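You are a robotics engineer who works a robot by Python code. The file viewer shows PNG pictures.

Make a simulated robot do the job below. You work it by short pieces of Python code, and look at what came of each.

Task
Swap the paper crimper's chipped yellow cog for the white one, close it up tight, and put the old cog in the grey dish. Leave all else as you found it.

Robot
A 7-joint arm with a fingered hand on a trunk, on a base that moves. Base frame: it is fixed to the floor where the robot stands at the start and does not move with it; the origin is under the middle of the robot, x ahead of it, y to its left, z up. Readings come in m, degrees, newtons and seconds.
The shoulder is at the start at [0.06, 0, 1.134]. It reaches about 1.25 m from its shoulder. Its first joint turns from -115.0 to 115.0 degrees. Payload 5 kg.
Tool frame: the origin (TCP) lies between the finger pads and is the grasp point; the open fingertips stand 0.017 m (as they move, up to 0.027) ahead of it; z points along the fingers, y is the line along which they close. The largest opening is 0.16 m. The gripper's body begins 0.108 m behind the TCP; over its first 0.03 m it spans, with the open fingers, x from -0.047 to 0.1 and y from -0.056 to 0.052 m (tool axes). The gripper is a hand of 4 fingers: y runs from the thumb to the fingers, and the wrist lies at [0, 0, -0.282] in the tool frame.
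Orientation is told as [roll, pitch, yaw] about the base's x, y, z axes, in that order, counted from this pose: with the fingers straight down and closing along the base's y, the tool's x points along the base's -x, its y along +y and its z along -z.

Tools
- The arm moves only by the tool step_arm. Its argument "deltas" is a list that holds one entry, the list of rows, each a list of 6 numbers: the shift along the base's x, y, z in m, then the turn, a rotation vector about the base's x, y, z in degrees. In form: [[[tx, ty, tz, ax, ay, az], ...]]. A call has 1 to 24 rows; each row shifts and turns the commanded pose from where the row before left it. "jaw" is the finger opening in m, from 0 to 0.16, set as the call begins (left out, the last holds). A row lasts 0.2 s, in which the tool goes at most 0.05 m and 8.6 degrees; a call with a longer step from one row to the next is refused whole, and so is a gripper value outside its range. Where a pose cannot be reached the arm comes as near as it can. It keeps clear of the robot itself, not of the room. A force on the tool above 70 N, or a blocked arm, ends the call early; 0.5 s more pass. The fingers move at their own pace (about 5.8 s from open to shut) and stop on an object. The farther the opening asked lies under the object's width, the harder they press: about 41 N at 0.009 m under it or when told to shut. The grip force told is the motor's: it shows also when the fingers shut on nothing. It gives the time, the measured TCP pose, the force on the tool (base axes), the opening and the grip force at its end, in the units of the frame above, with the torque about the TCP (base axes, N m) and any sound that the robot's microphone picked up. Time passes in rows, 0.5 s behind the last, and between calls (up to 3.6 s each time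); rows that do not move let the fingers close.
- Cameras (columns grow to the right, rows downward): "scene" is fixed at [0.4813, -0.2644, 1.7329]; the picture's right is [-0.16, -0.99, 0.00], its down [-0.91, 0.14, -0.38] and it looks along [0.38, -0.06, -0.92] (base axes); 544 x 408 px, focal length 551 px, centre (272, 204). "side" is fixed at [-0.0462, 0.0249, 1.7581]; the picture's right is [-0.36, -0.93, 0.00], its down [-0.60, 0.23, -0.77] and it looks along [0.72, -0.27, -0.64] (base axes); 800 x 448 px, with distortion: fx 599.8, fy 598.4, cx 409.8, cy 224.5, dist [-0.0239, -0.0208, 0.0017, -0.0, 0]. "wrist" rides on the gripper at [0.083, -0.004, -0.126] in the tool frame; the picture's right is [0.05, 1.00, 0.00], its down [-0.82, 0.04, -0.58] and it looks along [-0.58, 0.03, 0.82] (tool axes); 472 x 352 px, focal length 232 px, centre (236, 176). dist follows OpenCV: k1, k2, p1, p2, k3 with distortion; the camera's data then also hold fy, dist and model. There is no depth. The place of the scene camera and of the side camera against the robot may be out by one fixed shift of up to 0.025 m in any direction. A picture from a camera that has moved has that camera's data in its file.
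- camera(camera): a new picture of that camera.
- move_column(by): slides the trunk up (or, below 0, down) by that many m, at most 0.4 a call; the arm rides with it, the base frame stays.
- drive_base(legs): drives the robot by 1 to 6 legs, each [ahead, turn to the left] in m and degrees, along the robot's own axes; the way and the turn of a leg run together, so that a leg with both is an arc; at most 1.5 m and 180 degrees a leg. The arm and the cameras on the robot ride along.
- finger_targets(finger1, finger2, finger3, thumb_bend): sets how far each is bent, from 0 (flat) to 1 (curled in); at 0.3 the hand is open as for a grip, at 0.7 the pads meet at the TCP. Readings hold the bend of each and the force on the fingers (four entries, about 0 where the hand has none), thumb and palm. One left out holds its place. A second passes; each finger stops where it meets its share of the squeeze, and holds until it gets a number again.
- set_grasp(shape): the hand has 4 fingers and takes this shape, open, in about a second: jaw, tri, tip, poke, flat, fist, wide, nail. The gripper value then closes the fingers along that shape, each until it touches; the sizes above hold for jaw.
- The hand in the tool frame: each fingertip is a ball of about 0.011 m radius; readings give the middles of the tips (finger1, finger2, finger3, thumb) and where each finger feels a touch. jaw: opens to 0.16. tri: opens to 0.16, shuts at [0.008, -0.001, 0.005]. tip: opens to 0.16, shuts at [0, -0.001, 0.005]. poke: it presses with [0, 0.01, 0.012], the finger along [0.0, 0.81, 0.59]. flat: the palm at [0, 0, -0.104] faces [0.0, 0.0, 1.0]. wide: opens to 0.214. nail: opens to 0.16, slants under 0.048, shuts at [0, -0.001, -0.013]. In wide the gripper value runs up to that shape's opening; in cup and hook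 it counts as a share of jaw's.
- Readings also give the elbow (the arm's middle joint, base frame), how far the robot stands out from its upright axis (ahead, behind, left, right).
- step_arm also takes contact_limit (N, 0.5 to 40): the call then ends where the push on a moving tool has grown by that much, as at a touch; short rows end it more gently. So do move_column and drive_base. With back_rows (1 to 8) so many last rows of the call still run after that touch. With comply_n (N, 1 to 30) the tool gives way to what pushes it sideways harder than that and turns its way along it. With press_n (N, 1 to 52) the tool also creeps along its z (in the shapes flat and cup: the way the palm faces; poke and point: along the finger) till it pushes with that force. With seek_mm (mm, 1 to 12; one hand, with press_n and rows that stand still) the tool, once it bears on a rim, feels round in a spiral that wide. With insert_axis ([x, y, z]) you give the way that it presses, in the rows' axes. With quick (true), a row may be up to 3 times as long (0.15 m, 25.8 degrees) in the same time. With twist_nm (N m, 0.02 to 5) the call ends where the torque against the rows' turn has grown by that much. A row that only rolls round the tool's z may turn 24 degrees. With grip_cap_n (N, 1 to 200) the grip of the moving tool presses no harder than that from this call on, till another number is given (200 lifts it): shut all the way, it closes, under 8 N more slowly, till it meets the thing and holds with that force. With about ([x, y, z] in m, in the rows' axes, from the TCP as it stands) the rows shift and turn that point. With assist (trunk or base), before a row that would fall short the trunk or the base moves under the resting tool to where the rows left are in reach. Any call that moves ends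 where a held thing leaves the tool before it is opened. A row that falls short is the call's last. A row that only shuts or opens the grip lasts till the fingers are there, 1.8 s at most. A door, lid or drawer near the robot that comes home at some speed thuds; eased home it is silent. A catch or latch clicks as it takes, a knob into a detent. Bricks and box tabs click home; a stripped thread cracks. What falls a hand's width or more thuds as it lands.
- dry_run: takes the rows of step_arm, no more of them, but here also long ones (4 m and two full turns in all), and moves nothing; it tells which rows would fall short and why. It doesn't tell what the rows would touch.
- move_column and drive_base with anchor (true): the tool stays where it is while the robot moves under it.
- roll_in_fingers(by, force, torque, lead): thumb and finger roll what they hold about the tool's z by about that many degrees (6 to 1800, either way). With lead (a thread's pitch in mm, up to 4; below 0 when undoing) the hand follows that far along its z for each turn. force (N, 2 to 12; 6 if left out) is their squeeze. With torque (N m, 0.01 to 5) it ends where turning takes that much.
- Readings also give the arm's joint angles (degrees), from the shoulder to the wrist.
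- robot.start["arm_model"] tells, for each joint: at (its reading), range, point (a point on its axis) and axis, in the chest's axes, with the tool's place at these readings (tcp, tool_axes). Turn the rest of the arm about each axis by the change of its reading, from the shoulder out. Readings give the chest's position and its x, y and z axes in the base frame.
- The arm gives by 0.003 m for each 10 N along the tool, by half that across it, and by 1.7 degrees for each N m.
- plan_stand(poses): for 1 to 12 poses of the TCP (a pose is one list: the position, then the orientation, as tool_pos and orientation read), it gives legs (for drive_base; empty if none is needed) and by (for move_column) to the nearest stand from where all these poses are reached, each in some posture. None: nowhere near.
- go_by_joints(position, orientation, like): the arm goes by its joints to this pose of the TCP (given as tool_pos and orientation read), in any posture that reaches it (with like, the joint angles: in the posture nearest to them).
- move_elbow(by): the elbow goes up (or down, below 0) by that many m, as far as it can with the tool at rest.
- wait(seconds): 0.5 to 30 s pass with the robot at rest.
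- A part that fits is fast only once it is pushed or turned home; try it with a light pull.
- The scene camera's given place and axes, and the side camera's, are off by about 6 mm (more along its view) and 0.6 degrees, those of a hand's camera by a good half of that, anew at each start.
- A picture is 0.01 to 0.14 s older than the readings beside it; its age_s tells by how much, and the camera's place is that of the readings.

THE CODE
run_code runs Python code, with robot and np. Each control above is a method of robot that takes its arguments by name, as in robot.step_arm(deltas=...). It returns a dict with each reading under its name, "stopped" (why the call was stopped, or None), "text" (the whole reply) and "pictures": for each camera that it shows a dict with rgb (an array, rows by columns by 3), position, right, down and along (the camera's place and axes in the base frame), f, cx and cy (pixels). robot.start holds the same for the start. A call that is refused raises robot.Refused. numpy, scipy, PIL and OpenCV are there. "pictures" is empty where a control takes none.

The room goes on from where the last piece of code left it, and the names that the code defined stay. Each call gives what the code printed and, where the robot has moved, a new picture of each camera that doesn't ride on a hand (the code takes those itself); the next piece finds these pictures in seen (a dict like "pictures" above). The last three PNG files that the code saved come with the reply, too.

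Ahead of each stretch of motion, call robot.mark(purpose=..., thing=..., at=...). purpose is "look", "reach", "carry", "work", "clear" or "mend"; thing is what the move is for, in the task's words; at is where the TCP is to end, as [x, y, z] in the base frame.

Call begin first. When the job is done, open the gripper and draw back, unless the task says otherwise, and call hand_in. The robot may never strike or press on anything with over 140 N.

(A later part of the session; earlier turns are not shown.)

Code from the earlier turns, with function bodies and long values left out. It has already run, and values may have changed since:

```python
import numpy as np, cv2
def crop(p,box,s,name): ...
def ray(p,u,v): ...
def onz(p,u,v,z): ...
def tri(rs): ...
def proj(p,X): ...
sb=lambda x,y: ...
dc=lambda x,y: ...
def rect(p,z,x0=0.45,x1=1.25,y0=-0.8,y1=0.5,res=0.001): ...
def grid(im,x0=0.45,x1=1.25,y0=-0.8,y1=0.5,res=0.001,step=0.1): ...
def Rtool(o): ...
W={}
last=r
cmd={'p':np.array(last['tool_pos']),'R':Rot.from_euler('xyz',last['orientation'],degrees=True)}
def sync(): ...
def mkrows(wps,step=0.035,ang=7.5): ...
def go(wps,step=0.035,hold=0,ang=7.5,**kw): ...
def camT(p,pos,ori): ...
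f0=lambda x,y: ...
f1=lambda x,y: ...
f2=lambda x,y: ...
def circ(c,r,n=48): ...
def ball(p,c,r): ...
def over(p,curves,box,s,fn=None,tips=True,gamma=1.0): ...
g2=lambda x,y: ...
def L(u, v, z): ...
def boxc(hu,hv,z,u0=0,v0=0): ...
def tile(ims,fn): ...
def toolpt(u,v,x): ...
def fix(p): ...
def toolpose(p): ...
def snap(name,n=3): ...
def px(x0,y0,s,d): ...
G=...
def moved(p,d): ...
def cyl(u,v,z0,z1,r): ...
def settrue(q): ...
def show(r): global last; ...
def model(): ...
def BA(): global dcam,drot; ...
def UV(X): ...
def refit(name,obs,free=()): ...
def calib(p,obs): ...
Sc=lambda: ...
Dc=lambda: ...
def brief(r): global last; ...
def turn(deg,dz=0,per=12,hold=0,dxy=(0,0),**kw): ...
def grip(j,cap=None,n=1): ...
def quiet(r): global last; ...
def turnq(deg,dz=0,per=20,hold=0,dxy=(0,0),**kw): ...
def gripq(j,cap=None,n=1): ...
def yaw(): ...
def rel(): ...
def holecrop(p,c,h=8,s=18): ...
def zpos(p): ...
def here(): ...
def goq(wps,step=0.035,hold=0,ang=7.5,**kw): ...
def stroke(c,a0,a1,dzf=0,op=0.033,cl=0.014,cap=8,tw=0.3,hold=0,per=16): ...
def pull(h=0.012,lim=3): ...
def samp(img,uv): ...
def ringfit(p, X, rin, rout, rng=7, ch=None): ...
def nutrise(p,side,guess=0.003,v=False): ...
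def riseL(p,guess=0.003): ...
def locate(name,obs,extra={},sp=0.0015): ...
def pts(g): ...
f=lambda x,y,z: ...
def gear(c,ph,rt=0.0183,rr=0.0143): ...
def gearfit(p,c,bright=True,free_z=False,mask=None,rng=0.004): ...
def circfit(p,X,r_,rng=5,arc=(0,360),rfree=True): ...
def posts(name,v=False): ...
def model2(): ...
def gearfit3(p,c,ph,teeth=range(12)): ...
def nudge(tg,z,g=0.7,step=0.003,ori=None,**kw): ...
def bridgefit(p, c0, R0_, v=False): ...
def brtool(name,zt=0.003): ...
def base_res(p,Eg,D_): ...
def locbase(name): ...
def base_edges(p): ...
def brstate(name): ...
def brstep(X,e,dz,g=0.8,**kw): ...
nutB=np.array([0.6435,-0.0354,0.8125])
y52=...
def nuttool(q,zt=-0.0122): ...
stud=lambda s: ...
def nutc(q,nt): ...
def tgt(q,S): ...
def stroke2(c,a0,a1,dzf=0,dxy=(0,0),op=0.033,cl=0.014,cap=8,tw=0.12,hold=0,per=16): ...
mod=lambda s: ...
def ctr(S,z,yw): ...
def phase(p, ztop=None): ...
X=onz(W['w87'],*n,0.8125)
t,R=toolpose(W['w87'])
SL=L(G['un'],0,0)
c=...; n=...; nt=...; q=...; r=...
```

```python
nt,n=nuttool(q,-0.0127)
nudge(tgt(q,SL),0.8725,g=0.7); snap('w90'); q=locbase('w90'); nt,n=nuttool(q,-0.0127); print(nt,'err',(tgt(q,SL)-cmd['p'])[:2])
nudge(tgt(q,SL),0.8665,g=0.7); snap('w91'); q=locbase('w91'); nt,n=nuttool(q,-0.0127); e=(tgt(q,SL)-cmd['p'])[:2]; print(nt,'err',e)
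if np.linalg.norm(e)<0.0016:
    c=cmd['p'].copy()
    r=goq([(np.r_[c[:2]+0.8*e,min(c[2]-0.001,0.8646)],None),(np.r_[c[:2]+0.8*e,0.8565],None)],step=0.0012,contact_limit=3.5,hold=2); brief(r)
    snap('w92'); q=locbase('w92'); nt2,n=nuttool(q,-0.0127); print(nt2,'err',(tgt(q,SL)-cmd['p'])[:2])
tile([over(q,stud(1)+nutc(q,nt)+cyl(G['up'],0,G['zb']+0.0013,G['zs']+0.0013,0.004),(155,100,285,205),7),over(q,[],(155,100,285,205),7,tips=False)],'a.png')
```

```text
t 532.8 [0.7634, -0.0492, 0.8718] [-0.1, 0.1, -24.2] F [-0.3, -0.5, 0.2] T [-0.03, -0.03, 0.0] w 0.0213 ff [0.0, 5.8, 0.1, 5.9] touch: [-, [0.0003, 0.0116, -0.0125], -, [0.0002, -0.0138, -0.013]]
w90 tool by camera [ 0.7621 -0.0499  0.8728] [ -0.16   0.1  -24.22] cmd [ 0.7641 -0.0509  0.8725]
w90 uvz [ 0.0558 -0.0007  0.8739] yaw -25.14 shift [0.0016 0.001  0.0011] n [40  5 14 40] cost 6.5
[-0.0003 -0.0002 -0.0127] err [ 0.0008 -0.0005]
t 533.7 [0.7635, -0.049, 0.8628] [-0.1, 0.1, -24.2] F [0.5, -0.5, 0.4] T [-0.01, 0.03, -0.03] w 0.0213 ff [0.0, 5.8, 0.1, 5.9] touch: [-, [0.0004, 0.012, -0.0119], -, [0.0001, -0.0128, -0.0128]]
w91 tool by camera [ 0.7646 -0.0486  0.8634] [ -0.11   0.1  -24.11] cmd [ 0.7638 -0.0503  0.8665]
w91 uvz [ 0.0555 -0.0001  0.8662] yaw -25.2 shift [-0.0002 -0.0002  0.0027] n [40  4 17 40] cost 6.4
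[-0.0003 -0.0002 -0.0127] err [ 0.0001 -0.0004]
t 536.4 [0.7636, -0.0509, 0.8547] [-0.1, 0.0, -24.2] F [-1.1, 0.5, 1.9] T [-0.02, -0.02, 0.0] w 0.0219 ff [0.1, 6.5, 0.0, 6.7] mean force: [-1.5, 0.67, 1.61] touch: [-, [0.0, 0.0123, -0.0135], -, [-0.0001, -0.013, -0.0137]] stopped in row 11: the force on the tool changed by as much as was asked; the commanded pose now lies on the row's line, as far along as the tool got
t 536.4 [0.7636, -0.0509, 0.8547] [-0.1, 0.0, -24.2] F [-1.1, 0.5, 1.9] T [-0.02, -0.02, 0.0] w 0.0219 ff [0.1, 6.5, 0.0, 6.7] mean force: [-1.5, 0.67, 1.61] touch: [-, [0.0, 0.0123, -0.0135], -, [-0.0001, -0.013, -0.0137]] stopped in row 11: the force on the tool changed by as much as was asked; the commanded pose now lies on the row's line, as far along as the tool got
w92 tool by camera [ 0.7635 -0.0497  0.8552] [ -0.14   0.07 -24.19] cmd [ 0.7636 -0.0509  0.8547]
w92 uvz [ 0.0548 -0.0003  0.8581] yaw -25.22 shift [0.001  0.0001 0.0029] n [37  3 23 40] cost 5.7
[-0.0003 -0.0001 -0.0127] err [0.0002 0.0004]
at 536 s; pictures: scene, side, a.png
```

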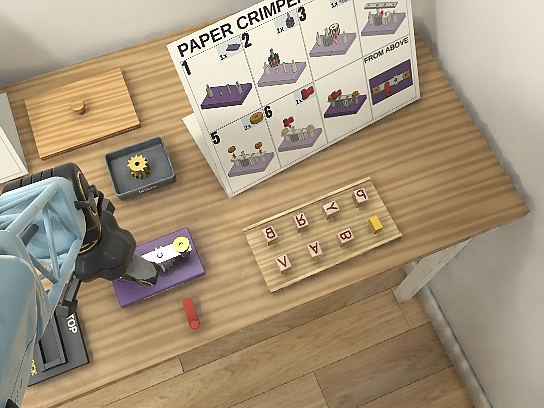

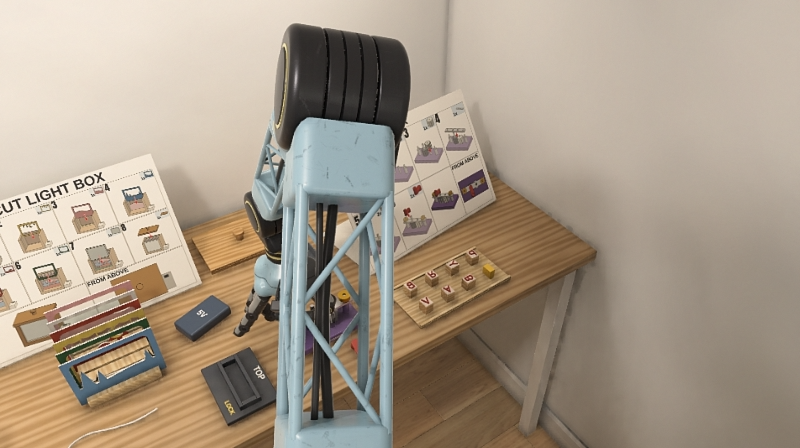

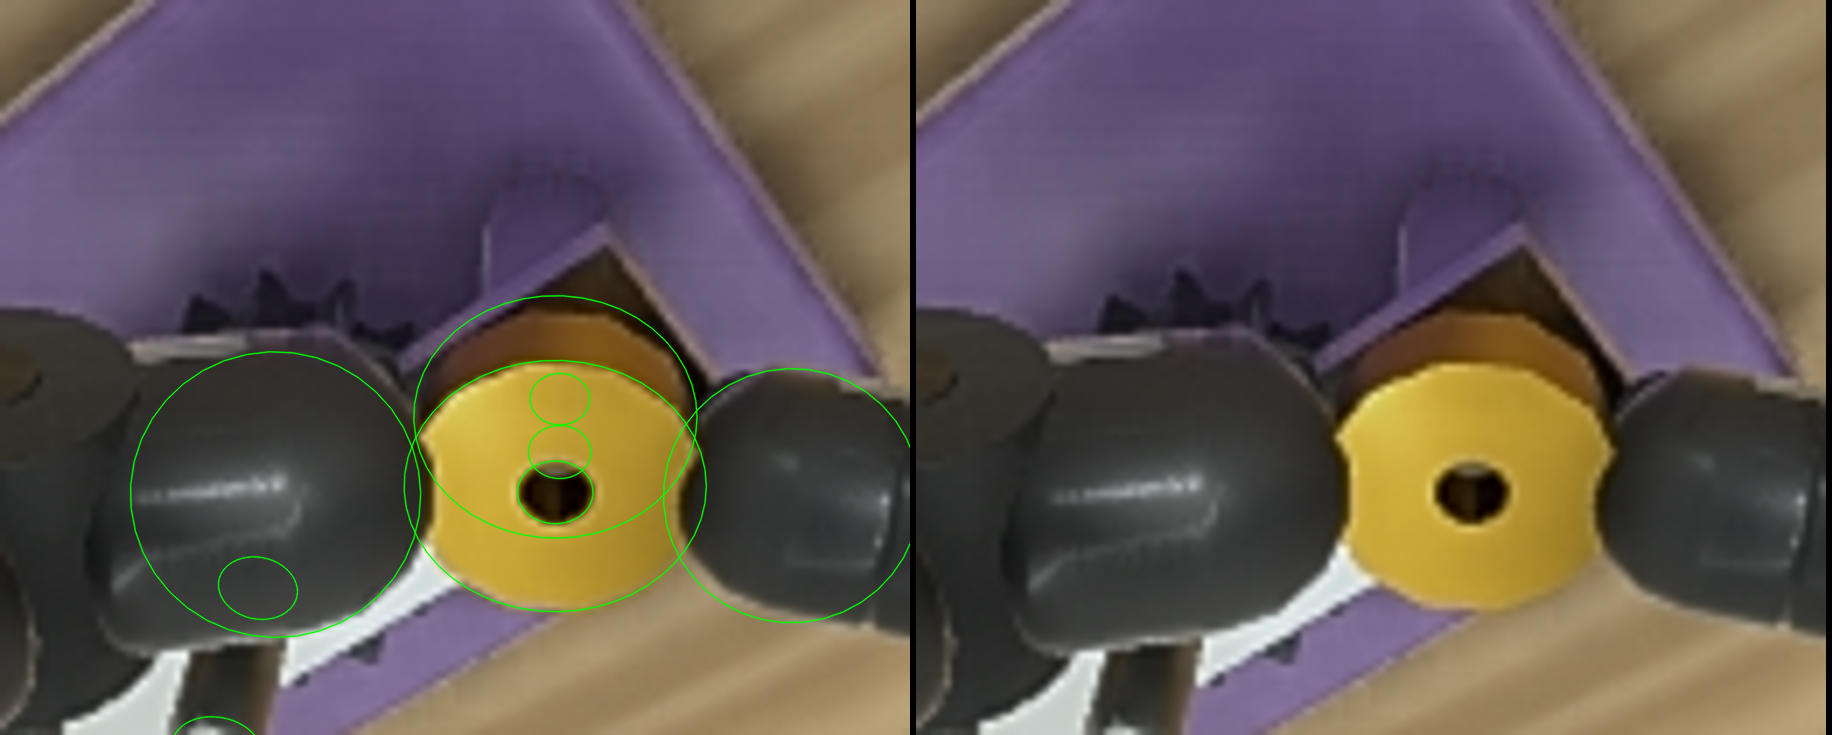

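```python
robot.mark(purpose='work',thing='second thumb nut',at=[float(SL[0]),float(SL[1]),0.854])
def riseq(q,S):
    t,R=toolpose(q); n,_=ringfit(q,np.r_[S[:2],G['zn']+0.003],0.0025,0.004,rng=9); o,d=ray(q,*n)
    k=((S-o)[:2]@d[:2])/(d[:2]@d[:2]); return round(((o+k*d)[2]-G['zn']-0.0013)*1000,2)
print('rise0',riseq(q,SL),phase(q))
here(); r=turn(-104,dz=-0.001,per=10,dxy=(-0.0002,-0.0002),twist_nm=0.15); totB=104
def stroke3(S,z,a0,da,cap=8,cl=0.014,tw=0.12,per=16,dxy=(0,-0.0004),dz=-0.0003):
    gripq(0.033); here()
    r=turnq(a0-rel())
    if r['stopped']: return r
    p=fix(robot.camera(camera='wrist')['pictures']['wrist']); W['s']=p; q=locbase('s'); print('   rise',riseq(q,S),phase(q)); W['sq']=q
    d=np.r_[S[:2]+0.0005*np.array([-np.sin(np.radians(yaw())),np.cos(np.radians(yaw()))]),z]-cmd['p']; d*=0.7
    goq([(cmd['p']+d,None)],step=0.003,hold=3,jaw=cl,grip_cap_n=cap)
    return turn(da,dz=dz,dxy=dxy,per=per,twist_nm=tw)
if not r['stopped']:
  for i in range(4):
    r=stroke3(SL,0.8575-0.0003*i,52,-105); totB+=105
    if r['stopped']: break
print(totB); snap('s2')
tile([over(W['sq'],[],(166,100,306,220),6,tips=False),over(W['s2'],[],(166,100,306,220),6,tips=False)],'b.png')
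```

```text
rise0 4.07 (np.float64(19.4), np.float64(0.13))
t 539.1 [0.7638, -0.0512, 0.8543] [0.2, 0.2, -128.3] F [-0.7, -0.3, 3.4] T [-0.02, 0.0, -0.02] w 0.021 ff [0.1, 7.4, 0.0, 8.0] touch: [-, [0.0, 0.0123, -0.0121], -, [0.0003, -0.013, -0.014]]
s uvz [0.0553 0.0001 0.8561] yaw -25.1 shift [0.0027 0.0003 0.0019] n [36  2 23 39] cost 3.9
   rise 3.89 (np.float64(4.7), np.float64(0.11))
t 546.2 [0.7646, -0.0528, 0.8542] [-0.2, 0.4, -129.5] F [-2.6, 0.2, 0.4] T [0.0, -0.01, 0.02] w 0.0207 ff [0.0, 5.5, 0.0, 6.2] touch: [-, [0.0003, 0.0106, -0.012], -, [-0.0006, -0.0135, -0.0132]]
s uvz [0.0543 0.0008 0.8582] yaw -24.81 shift [ 0.0011 -0.      0.002 ] n [38  2 25 40] cost 3.8
   rise 3.29 (np.float64(1.8), np.float64(0.17))
t 554.1 [0.7638, -0.0524, 0.8532] [-0.3, 0.3, -129.7] F [1.9, -0.6, -0.3] T [0.0, 0.01, 0.05] w 0.0207 ff [0.1, 6.6, 0.0, 5.4] touch: [-, [0.0005, 0.0117, -0.0127], -, [0.0011, -0.0139, -0.0139]]
s uvz [ 0.0535 -0.0008  0.8568] yaw -25.37 shift [ 0.0011 -0.      0.0027] n [37  2 22 32] cost 3.4
   rise 3.15 (np.float64(20.5), np.float64(0.13))
t 560.9 [0.7643, -0.0514, 0.8531] [-0.2, 0.2, -129.7] F [-1.0, -0.9, 0.7] T [-0.01, -0.03, 0.04] w 0.0198 ff [0.0, 6.0, 0.1, 6.5] touch: [-, [0.0003, 0.0113, -0.0122], -, [0.0, -0.0143, -0.0143]]
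s uvz [ 0.0542 -0.0002  0.857 ] yaw -24.88 shift [0.0014 0.001  0.003 ] n [37  2 23 39] cost 4.4
   rise 3.07 (np.float64(4.3), np.float64(0.13))
t 568.1 [0.764, -0.0522, 0.8533] [-0.2, 0.2, -129.5] F [-0.3, 0.2, 0.2] T [-0.01, -0.03, 0.03] w 0.0214 ff [0.0, 5.5, 0.1, 5.6] touch: [-, [0.0001, 0.0123, -0.0119], -, [-0.0006, -0.0138, -0.0144]]
524
s2 tool by camera [ 0.7648 -0.0514  0.8537] [  -0.24    0.01 -129.33] cmd [ 0.7644 -0.0511  0.8564]
at 568 s; pictures: scene, side, b.png
```

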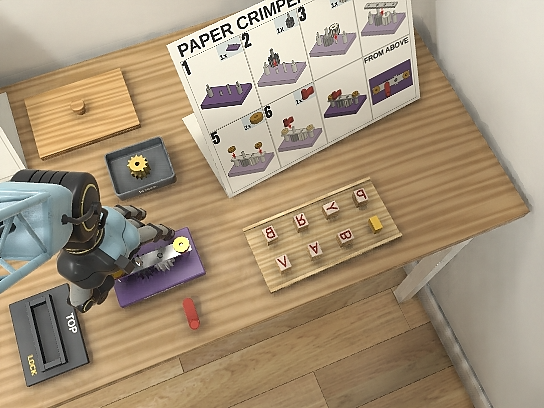

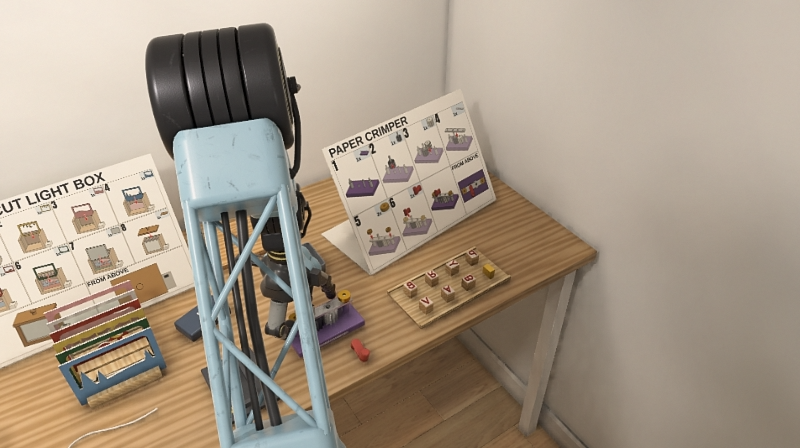

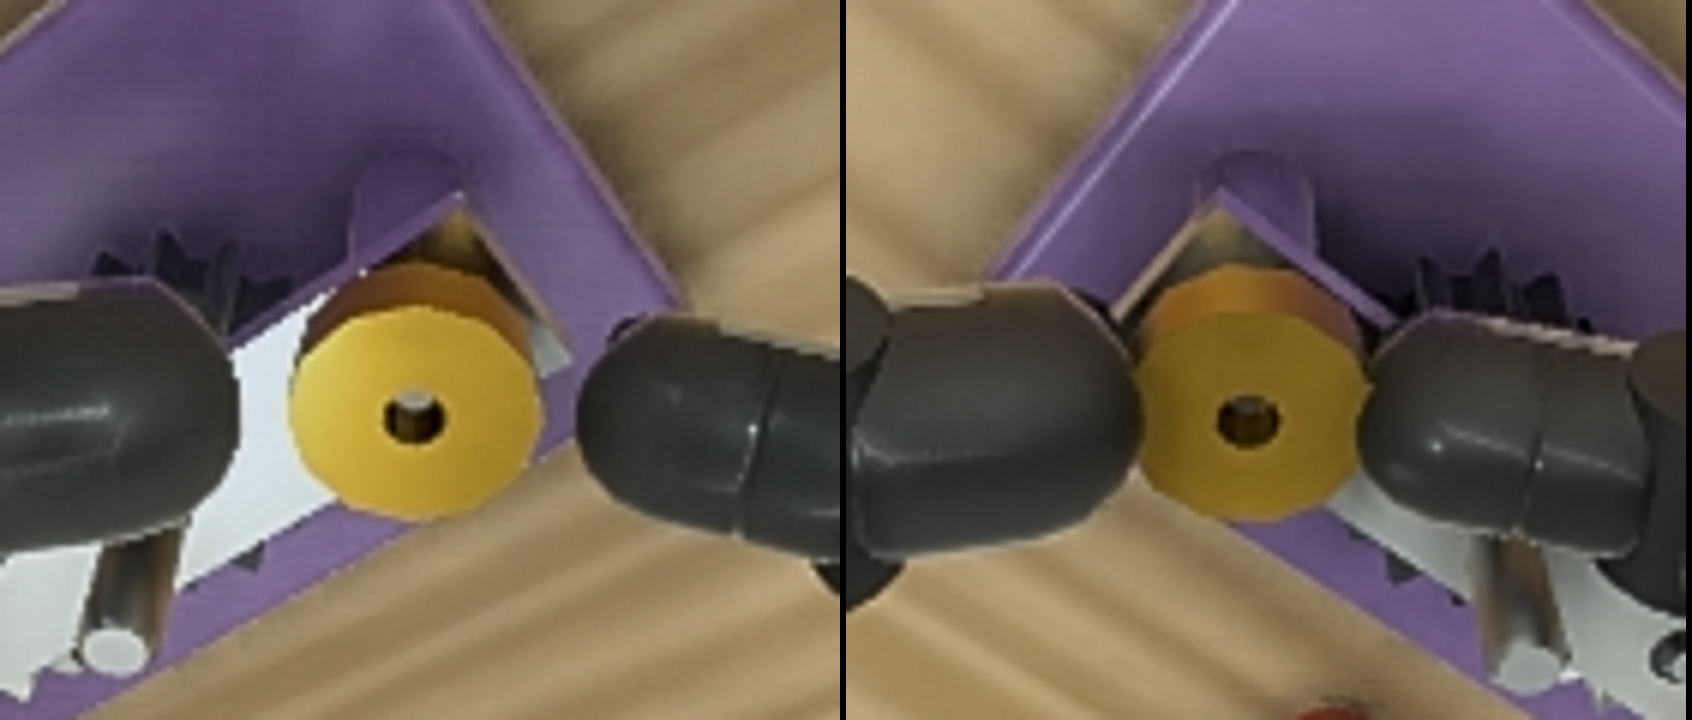

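```python
for i in range(4):
    r=stroke3(SL,max(0.8565-0.0003*i,0.856),52,-105,dxy=(0,-0.0002),dz=-0.0002); totB+=52-rel()
    if r['stopped']: break
print(totB)
if not r['stopped']:
    r=stroke3(SL,0.8558,52,-105,cap=17,cl=0.009,tw=0.17,per=7,dxy=(0,-0.0002),dz=0); totB+=52-rel()
print(totB); snap('s2'); print(phase(W['s2']))
tile([over(W['sq'],[],(166,100,306,220),6,tips=False),over(W['s2'],[],(166,100,306,220),6,tips=False)],'b.png')
```

```text
s uvz [ 0.0534 -0.0006  0.8571] yaw -25.14 shift [0.0012 0.     0.0024] n [37  2 21 38] cost 3.6
   rise 2.53 (np.float64(1.4), np.float64(0.17))
t 574.8 [0.7642, -0.0506, 0.8527] [-0.3, -0.2, -130.0] F [1.7, -1.4, 0.0] T [0.01, -0.02, 0.04] w 0.0205 ff [0.0, 7.1, 0.0, 4.8] touch: [-, [0.0009, 0.0121, -0.0125], -, [-0.0011, -0.0137, -0.0149]]
s uvz [0.0554 0.0005 0.8563] yaw -25.02 shift [0.0007 0.0003 0.0036] n [37  2 23 39] cost 4.1
   rise 2.41 (np.float64(0.4), np.float64(0.17))
t 582.3 [0.7646, -0.0506, 0.8514] [0.2, 0.2, -129.9] F [-0.4, -2.1, 0.3] T [0.06, -0.03, 0.02] w 0.0215 ff [0.0, 6.6, 0.0, 6.1] touch: [-, [-0.001, 0.0123, -0.0135], -, [0.0009, -0.0143, -0.0152]]
s uvz [0.0552 0.0009 0.8562] yaw -25.15 shift [0.0007 0.0007 0.003 ] n [37  2 25 39] cost 4.0
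   rise 2.15 (np.float64(12.0), np.float64(0.1))
t 589.1 [0.7639, -0.0508, 0.8534] [-0.2, 0.4, -130.0] F [1.2, -3.7, -0.2] T [0.07, 0.03, 0.01] w 0.0197 ff [0.0, 8.0, 0.1, 5.2] touch: [-, [0.0002, 0.0127, -0.0116], -, [0.0001, -0.014, -0.0146]]
s uvz [0.0558 0.0013 0.8559] yaw -25.08 shift [0.0007 0.0002 0.0019] n [37  2 24 40] cost 3.8
   rise 1.71 (np.float64(3.6), np.float64(0.15))
t 600.2 [0.7633, -0.051, 0.8523] [-0.2, 0.2, -129.5] F [2.3, -0.9, 0.0] T [-0.02, -0.01, 0.01] w 0.0214 ff [0.1, 7.0, 0.0, 4.8] touch: [-, [0.0003, 0.0125, -0.0127], -, [-0.001, -0.0133, -0.0138]]
946.9338054497816
s uvz [0.0554 0.0004 0.8558] yaw -25.03 shift [ 0.0028 -0.0002  0.002 ] n [36  2 22 39] cost 4.1
   rise 1.63 (np.float64(1.8), np.float64(0.19))
t 605.5 [0.7631, -0.0518, 0.8517] [0.2, 0.4, -24.3] F [-0.5, 4.2, -0.3] T [0.13, -0.05, 0.09] w 0.0225 ff [0.1, 15.0, 0.1, 12.0] mean force: [-0.14, 3.15, -0.12] touch: [-, [0.0007, 0.016, -0.0002], -, [0.0005, -0.0129, -0.015]]
t 608.9 [0.7623, -0.051, 0.8531] [-0.1, 0.0, -129.4] F [1.7, 0.6, 0.5] T [0.0, 0.02, 0.03] w 0.0199 ff [0.0, 14.7, 0.0, 13.5] touch: [-, [-0.0011, 0.0122, -0.0129], -, [0.001, -0.0128, -0.0145]]
1052.603595003856
s2 tool by camera [ 0.7632 -0.0482  0.8532] [  -0.17   -0.09 -129.38] cmd [ 0.7644 -0.0505  0.8558]
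(np.float64(12.9), np.float64(0.13))
at 609 s; pictures: scene, side, b.png
```

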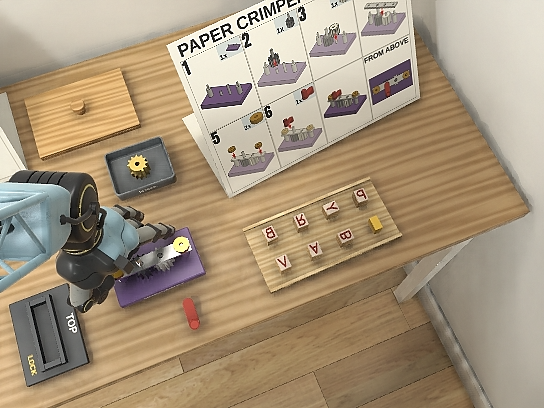

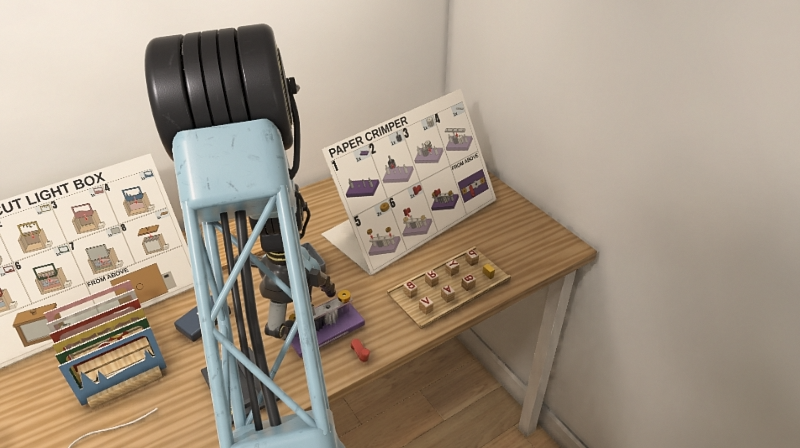

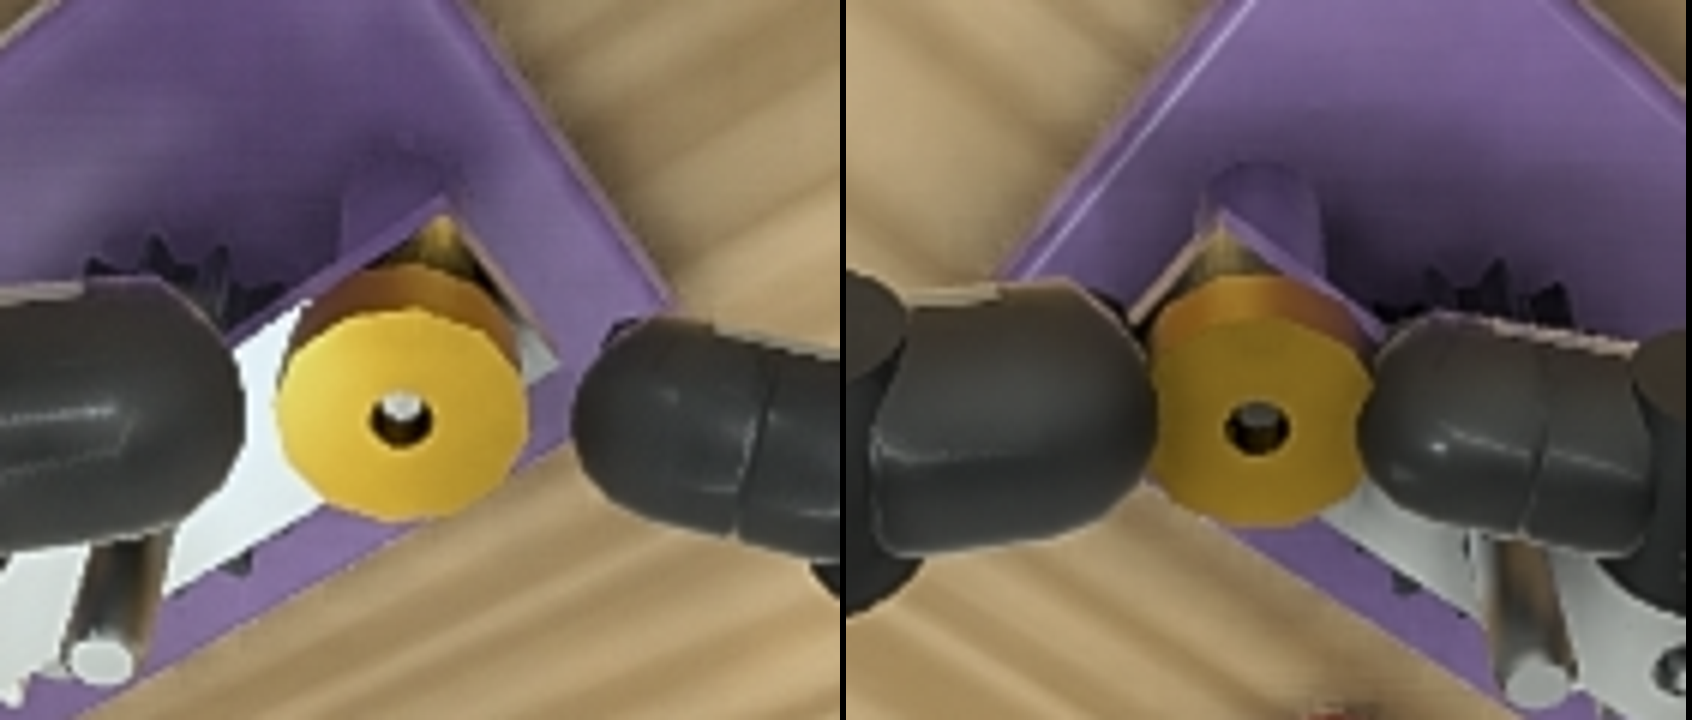

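```python
def stroke4(S,z,a0,a1,T=0.14):
    gripq(0.033); here()
    r=turnq(a0-rel(),dz=0.0005)
    p=fix(robot.camera(camera='wrist')['pictures']['wrist']); W['s']=p; q=locbase('s'); print('   rise',riseq(q,S),phase(q)); W['sq']=q
    d=np.r_[S[:2]+0.0005*np.array([-np.sin(np.radians(yaw())),np.cos(np.radians(yaw()))]),z]-cmd['p']; d*=0.7
    r=goq([(cmd['p']+d,None)],step=0.003,hold=5,jaw=0.008,grip_cap_n=19); brief(r)
    return turn(a1-a0,dxy=(0,-0.0002),per=5,twist_nm=float(np.clip(T-r['ft_torque'][2],0.09,0.2)))
r=stroke4(SL,0.8566,50,-52); totB+=50-rel()
print(totB); snap('s2'); print(phase(W['s2']))
tile([over(W['sq'],[],(166,100,306,220),6,tips=False),over(W['s2'],[],(166,100,306,220),6,tips=False)],'b.png')
```

```text
s uvz [ 0.0556 -0.0008  0.8573] yaw -26.58 shift [ 0.0009 -0.0001  0.0017] n [37  2 25 27] cost 3.1
   rise 1.04 (np.float64(9.8), np.float64(0.18))
t 614.2 [0.7634, -0.0509, 0.852] [-0.3, -0.1, -26.1] F [0.5, -0.4, 0.6] T [0.0, -0.03, -0.01] w 0.0201 ff [0.1, 15.5, 0.1, 15.2] mean force: [-0.2, 0.36, -0.16] touch: [-, [0.0005, 0.0122, -0.0113], -, [-0.0015, -0.0132, -0.0133]]
t 618.8 [0.7633, -0.0513, 0.8515] [-0.1, 0.5, -128.3] F [-0.9, 0.1, 2.6] T [0.03, -0.01, 0.03] w 0.0197 ff [0.0, 15.8, 0.0, 17.5] touch: [-, [-0.0001, 0.0116, -0.0121], -, [-0.001, -0.0132, -0.0136]]
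1154.8270706323644
s2 tool by camera [ 0.764  -0.0498  0.8531] [  -0.03    0.33 -128.38] cmd [ 0.7641 -0.0505  0.8568]
(np.float64(4.5), np.float64(0.09))
at 619 s; pictures: scene, side, b.png
```

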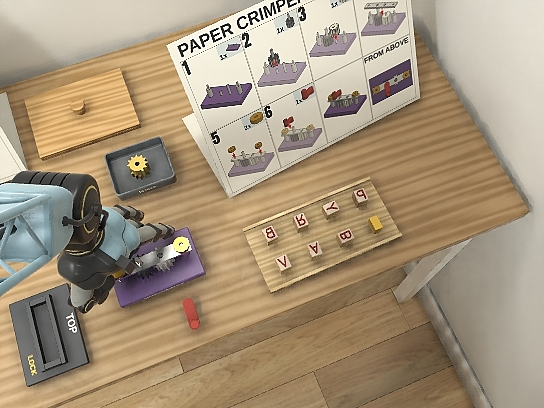

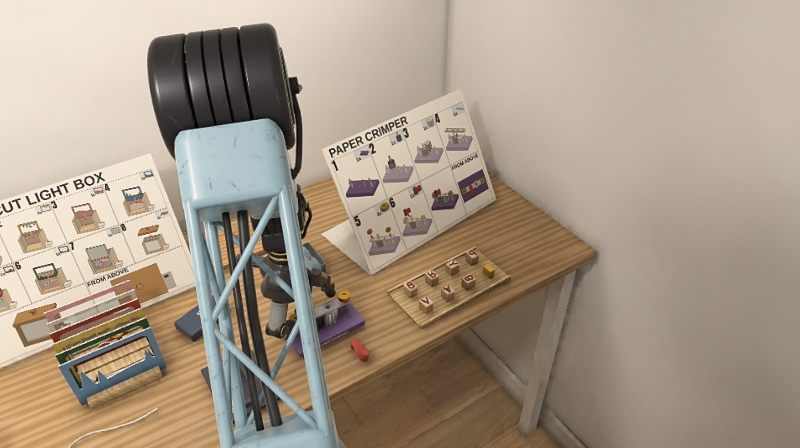

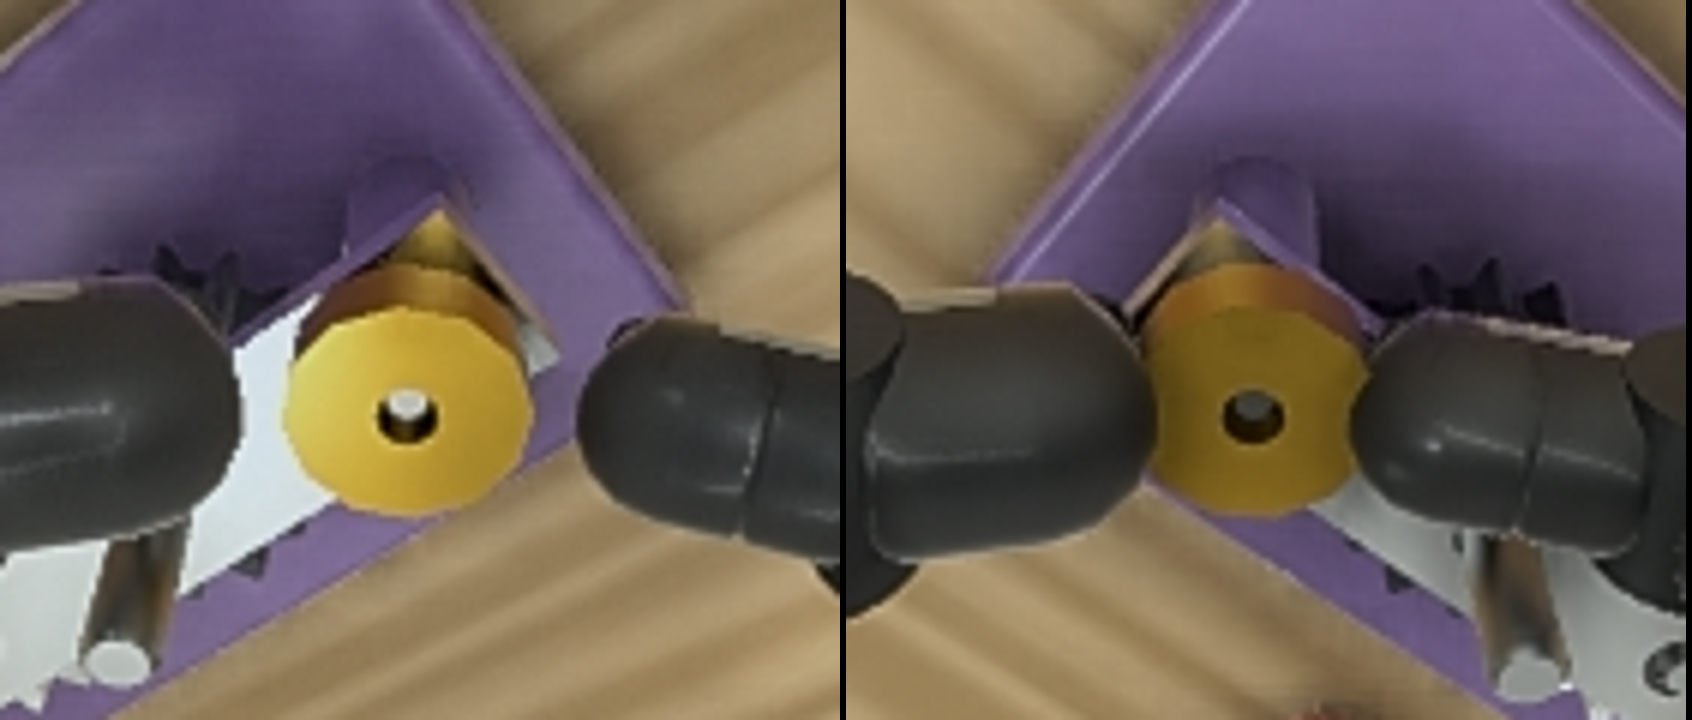

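```python
r=stroke4(SL,0.8566,50,-52); totB+=50-rel()
print(totB); snap('s2'); print(phase(W['s2']))
tile([over(W['sq'],[],(166,100,306,220),6,tips=False),over(W['s2'],[],(166,100,306,220),6,tips=False)],'b.png')
```

```text
s uvz [ 0.0554 -0.0002  0.8564] yaw -27.11 shift [0.0004 0.0007 0.0018] n [38  2 27 26] cost 2.9
   rise 0.59 (np.float64(4.4), np.float64(0.15))
t 624.3 [0.7643, -0.0499, 0.8539] [0.0, 0.0, -26.4] F [-0.4, 0.4, 0.4] T [0.01, 0.03, -0.01] w 0.0206 ff [0.1, 15.3, 0.0, 14.9] mean force: [0.3, 0.38, 0.07] touch: [-, [0.0, 0.0121, -0.0115], -, [0.0002, -0.0148, -0.0117]]
t 627.6 [0.7645, -0.0516, 0.8567] [-0.3, 0.0, -85.5] F [-0.3, -0.8, 1.0] T [0.02, 0.05, 0.02] w 0.0192 ff [0.0, 14.7, 0.0, 14.8] touch: [-, [0.0003, 0.0121, -0.0098], -, [0.0008, -0.0131, -0.0079]] stopped in row 13: the torque grew by the amount asked; the commanded pose is now the measured one
1213.9665397817773
s2 tool by camera [ 0.7638 -0.0518  0.8561] [ -0.36  -0.18 -85.45] cmd [ 0.7645 -0.0516  0.8567]
(np.float64(21.7), np.float64(0.2))
at 628 s; pictures: scene, side, b.png
```

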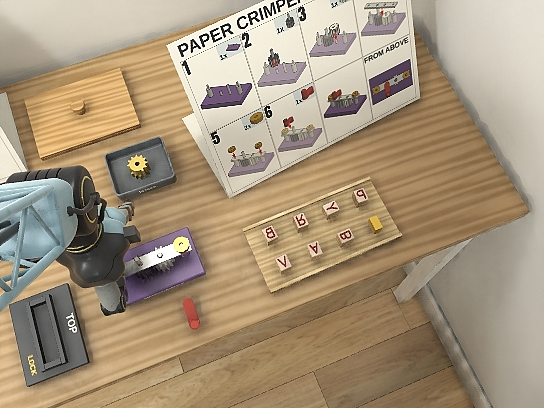

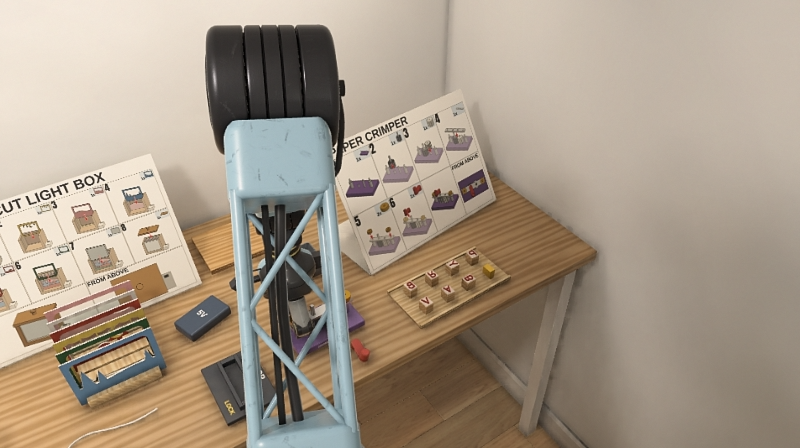

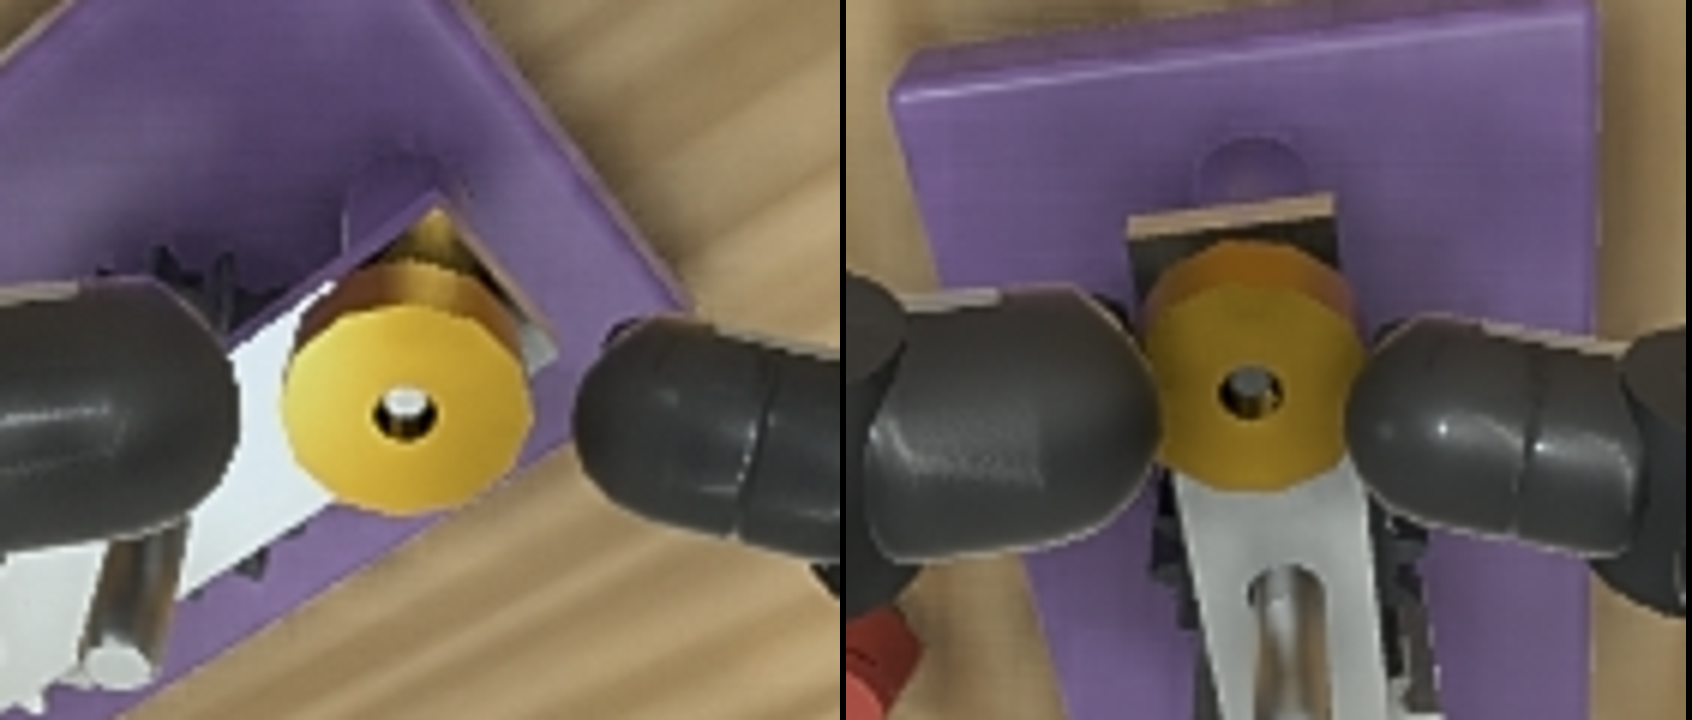

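```python
here()
for i in range(5):
    T0=max(last['ft_torque'][2],0) if i else 0
    r=turn(-8,dz=float(np.clip(0.8538-last['tool_pos'][2],-0.002,0)),per=2.7,twist_nm=max(0.06,0.23-T0),hold=0)
    snap('s2',2); ph=phase(W['s2']); print('   hand',round(yaw(),1),'phase',ph,'rel',(ph[0]-last['orientation'][2])%30)
    if r['stopped'] or r['ft_torque'][2]>=0.2 or 'heard' in r['text']: break
tile([over(W['s2'],[],(196,130,276,200),11,tips=False)],'b.png')
```

```text
t 628.5 [0.7643, -0.0521, 0.8567] [-0.4, 0.0, -93.3] F [-0.7, -0.5, 5.6] T [0.02, -0.02, 0.19] w 0.0192 ff [0.0, 16.5, 0.1, 17.2] touch: [-, [-0.0015, 0.0121, -0.0075], -, [0.0018, -0.0147, -0.0075]]
s2 tool by camera [ 0.7633 -0.0508  0.855 ] [ -0.47  -0.09 -93.31] cmd [ 0.7642 -0.0512  0.8549]
   hand -93.4 phase (np.float64(16.1), np.float64(0.14)) rel 19.400000000000006
t 629.4 [0.7638, -0.0526, 0.8566] [-0.5, 0.0, -101.5] F [-3.1, -0.3, 8.2] T [0.0, 0.05, 0.28] w 0.0196 ff [0.0, 16.7, 0.0, 19.6] touch: [-, [-0.0005, 0.0119, -0.0071], -, [0.0016, -0.0138, -0.0071]]
s2 tool by camera [ 0.7636 -0.052   0.8557] [  -0.39   -0.14 -101.41] cmd [ 0.7642 -0.0512  0.8529]
   hand -101.4 phase (np.float64(7.4), np.float64(0.19)) rel 18.900000000000006
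at 629 s; pictures: scene, side, b.png
```

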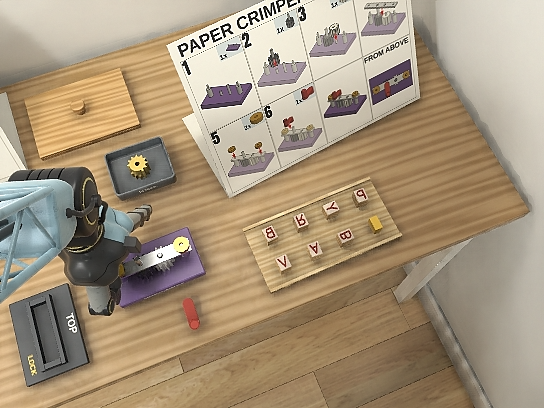

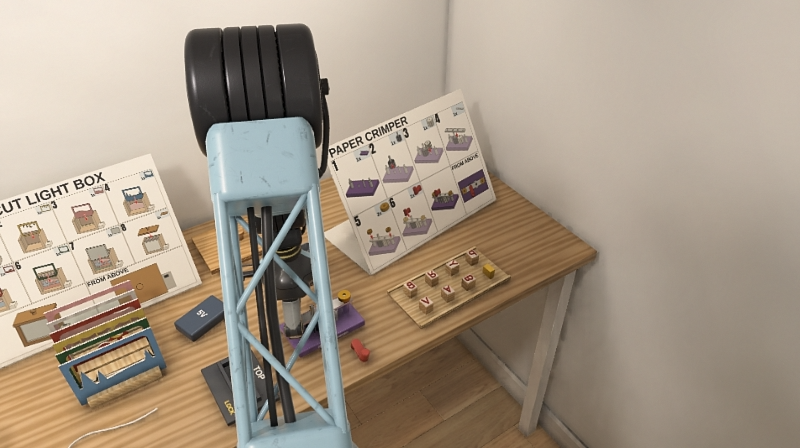

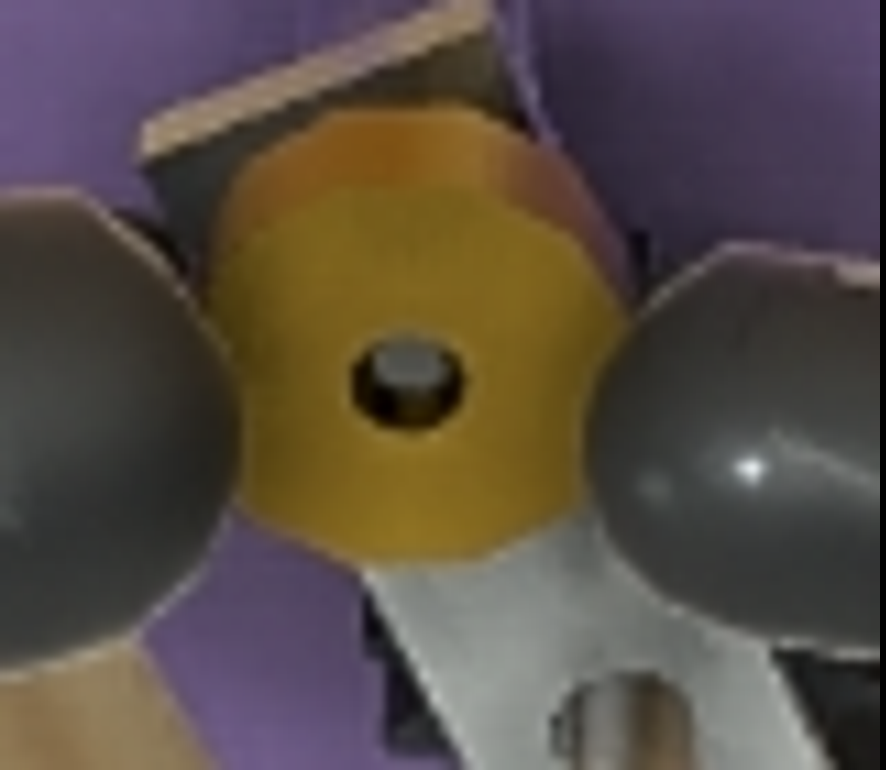

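```python
robot.mark(purpose='clear',thing='second thumb nut',at=[0.764,-0.051,0.905])
r=robot.step_arm(deltas=[[[0,0,0.0015,0,0,0],[0,0,0.0015,0,0,0]]+[[0]*6]*4],jaw=0.036,grip_cap_n=12); brief(r)
snap('w93'); q=locbase('w93'); print(phase(W['w93']),phase(q),riseq(q,SL))
ims=[]
for k in ('w73','w74','w89','w9','w10'):
    p=W[k]; c=proj(p,np.array([0.685,-0.157,0.82])); b=(int(c[0]-55),int(c[1]-55),int(c[0]+55),int(c[1]+55)); print(k,b,toolpose(p)[0],p['ori'])
    ims.append(over(p,[],b,6,tips=False))
tile(ims[:3],'a.png'); tile(ims[3:],'b.png')
tile([over(W[k],[],(136,20,336,240),3,tips=True) for k in('w4','w5','w8')],'c.png')
for k in('w3','w4','w5','w6','w7','w8'): print(k,toolpose(W[k])[0],W[k]['ori'],W[k]['tips'][[1,3]] if 'tips' in W[k] else None)
```

```text
t 631.0 [0.7648, -0.0513, 0.8556] [-0.4, 0.1, -101.9] F [0.2, 0.3, 0.3] T [0.01, -0.01, -0.04] w 0.0366 ff [0.1, 0.0, 0.0, 0.1] mean force: [0.0, 0.01, 0.62]
w93 tool by camera [ 0.7655 -0.0497  0.8562] [  -0.45   -0.19 -101.82] cmd [ 0.7642 -0.0512  0.8529]
w93 uvz [0.0539 0.0008 0.8577] yaw -102.81 shift [ 0.001  -0.002   0.0015] n [40 25 21 30] cost 11.4
(np.float64(8.6), np.float64(0.12)) (np.float64(7.6), np.float64(0.12)) 0.64
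w73 (321, 42, 431, 152) [ 0.7768 -0.1005  0.859 ] [  1.5   0.4 104.1]
w74 (96, 9, 206, 119) [ 0.6594 -0.0915  0.8258] [ 0.1  0.  69.7]
w89 (16, 27, 126, 137) [ 0.762  -0.05    0.8817] [ -0.1   0.2 -24.3]
w9 (182, 75, 292, 185) [ 0.7041 -0.1527  0.8231] [  2.4 -10.1  13.8]
w10 (56, -2, 166, 107) [ 0.7957 -0.1763  0.9044] [  0.   -0.2 -76.2]
w3 [ 0.7806 -0.1052  0.9055] [ 0.3  0.1 14. ] [[ 0.0005  0.0334  0.0069]
 [ 0.001  -0.0478  0.0045]]
w4 [ 0.7786 -0.1072  0.8854] [ 0.1  0.2 14.6] [[-0.0001  0.0301  0.0059]
 [ 0.0001 -0.0328  0.0038]]
w5 [ 0.7766 -0.1075  0.8856] [ 0.   0.3 14.6] [[-0.0002  0.0166  0.0059]
 [-0.0006 -0.0203  0.0049]]
w6 [ 0.777  -0.1045  0.8904] [ 0.   0.2 14.6] [[-0.0002  0.0166  0.0059]
 [-0.0006 -0.0203  0.0049]]
w7 [ 0.7396 -0.1276  0.9069] [ 0.   0.1 14.6] [[-0.0002  0.0166  0.0059]
 [-0.0006 -0.0203  0.0049]]
w8 [ 0.703  -0.1532  0.8216] [  2.6 -10.1  13.7] [[-0.0002  0.0166  0.0059]
 [ 0.0004 -0.0193  0.004 ]]
at 631 s; pictures: scene, side, a.png, b.png, c.png
```

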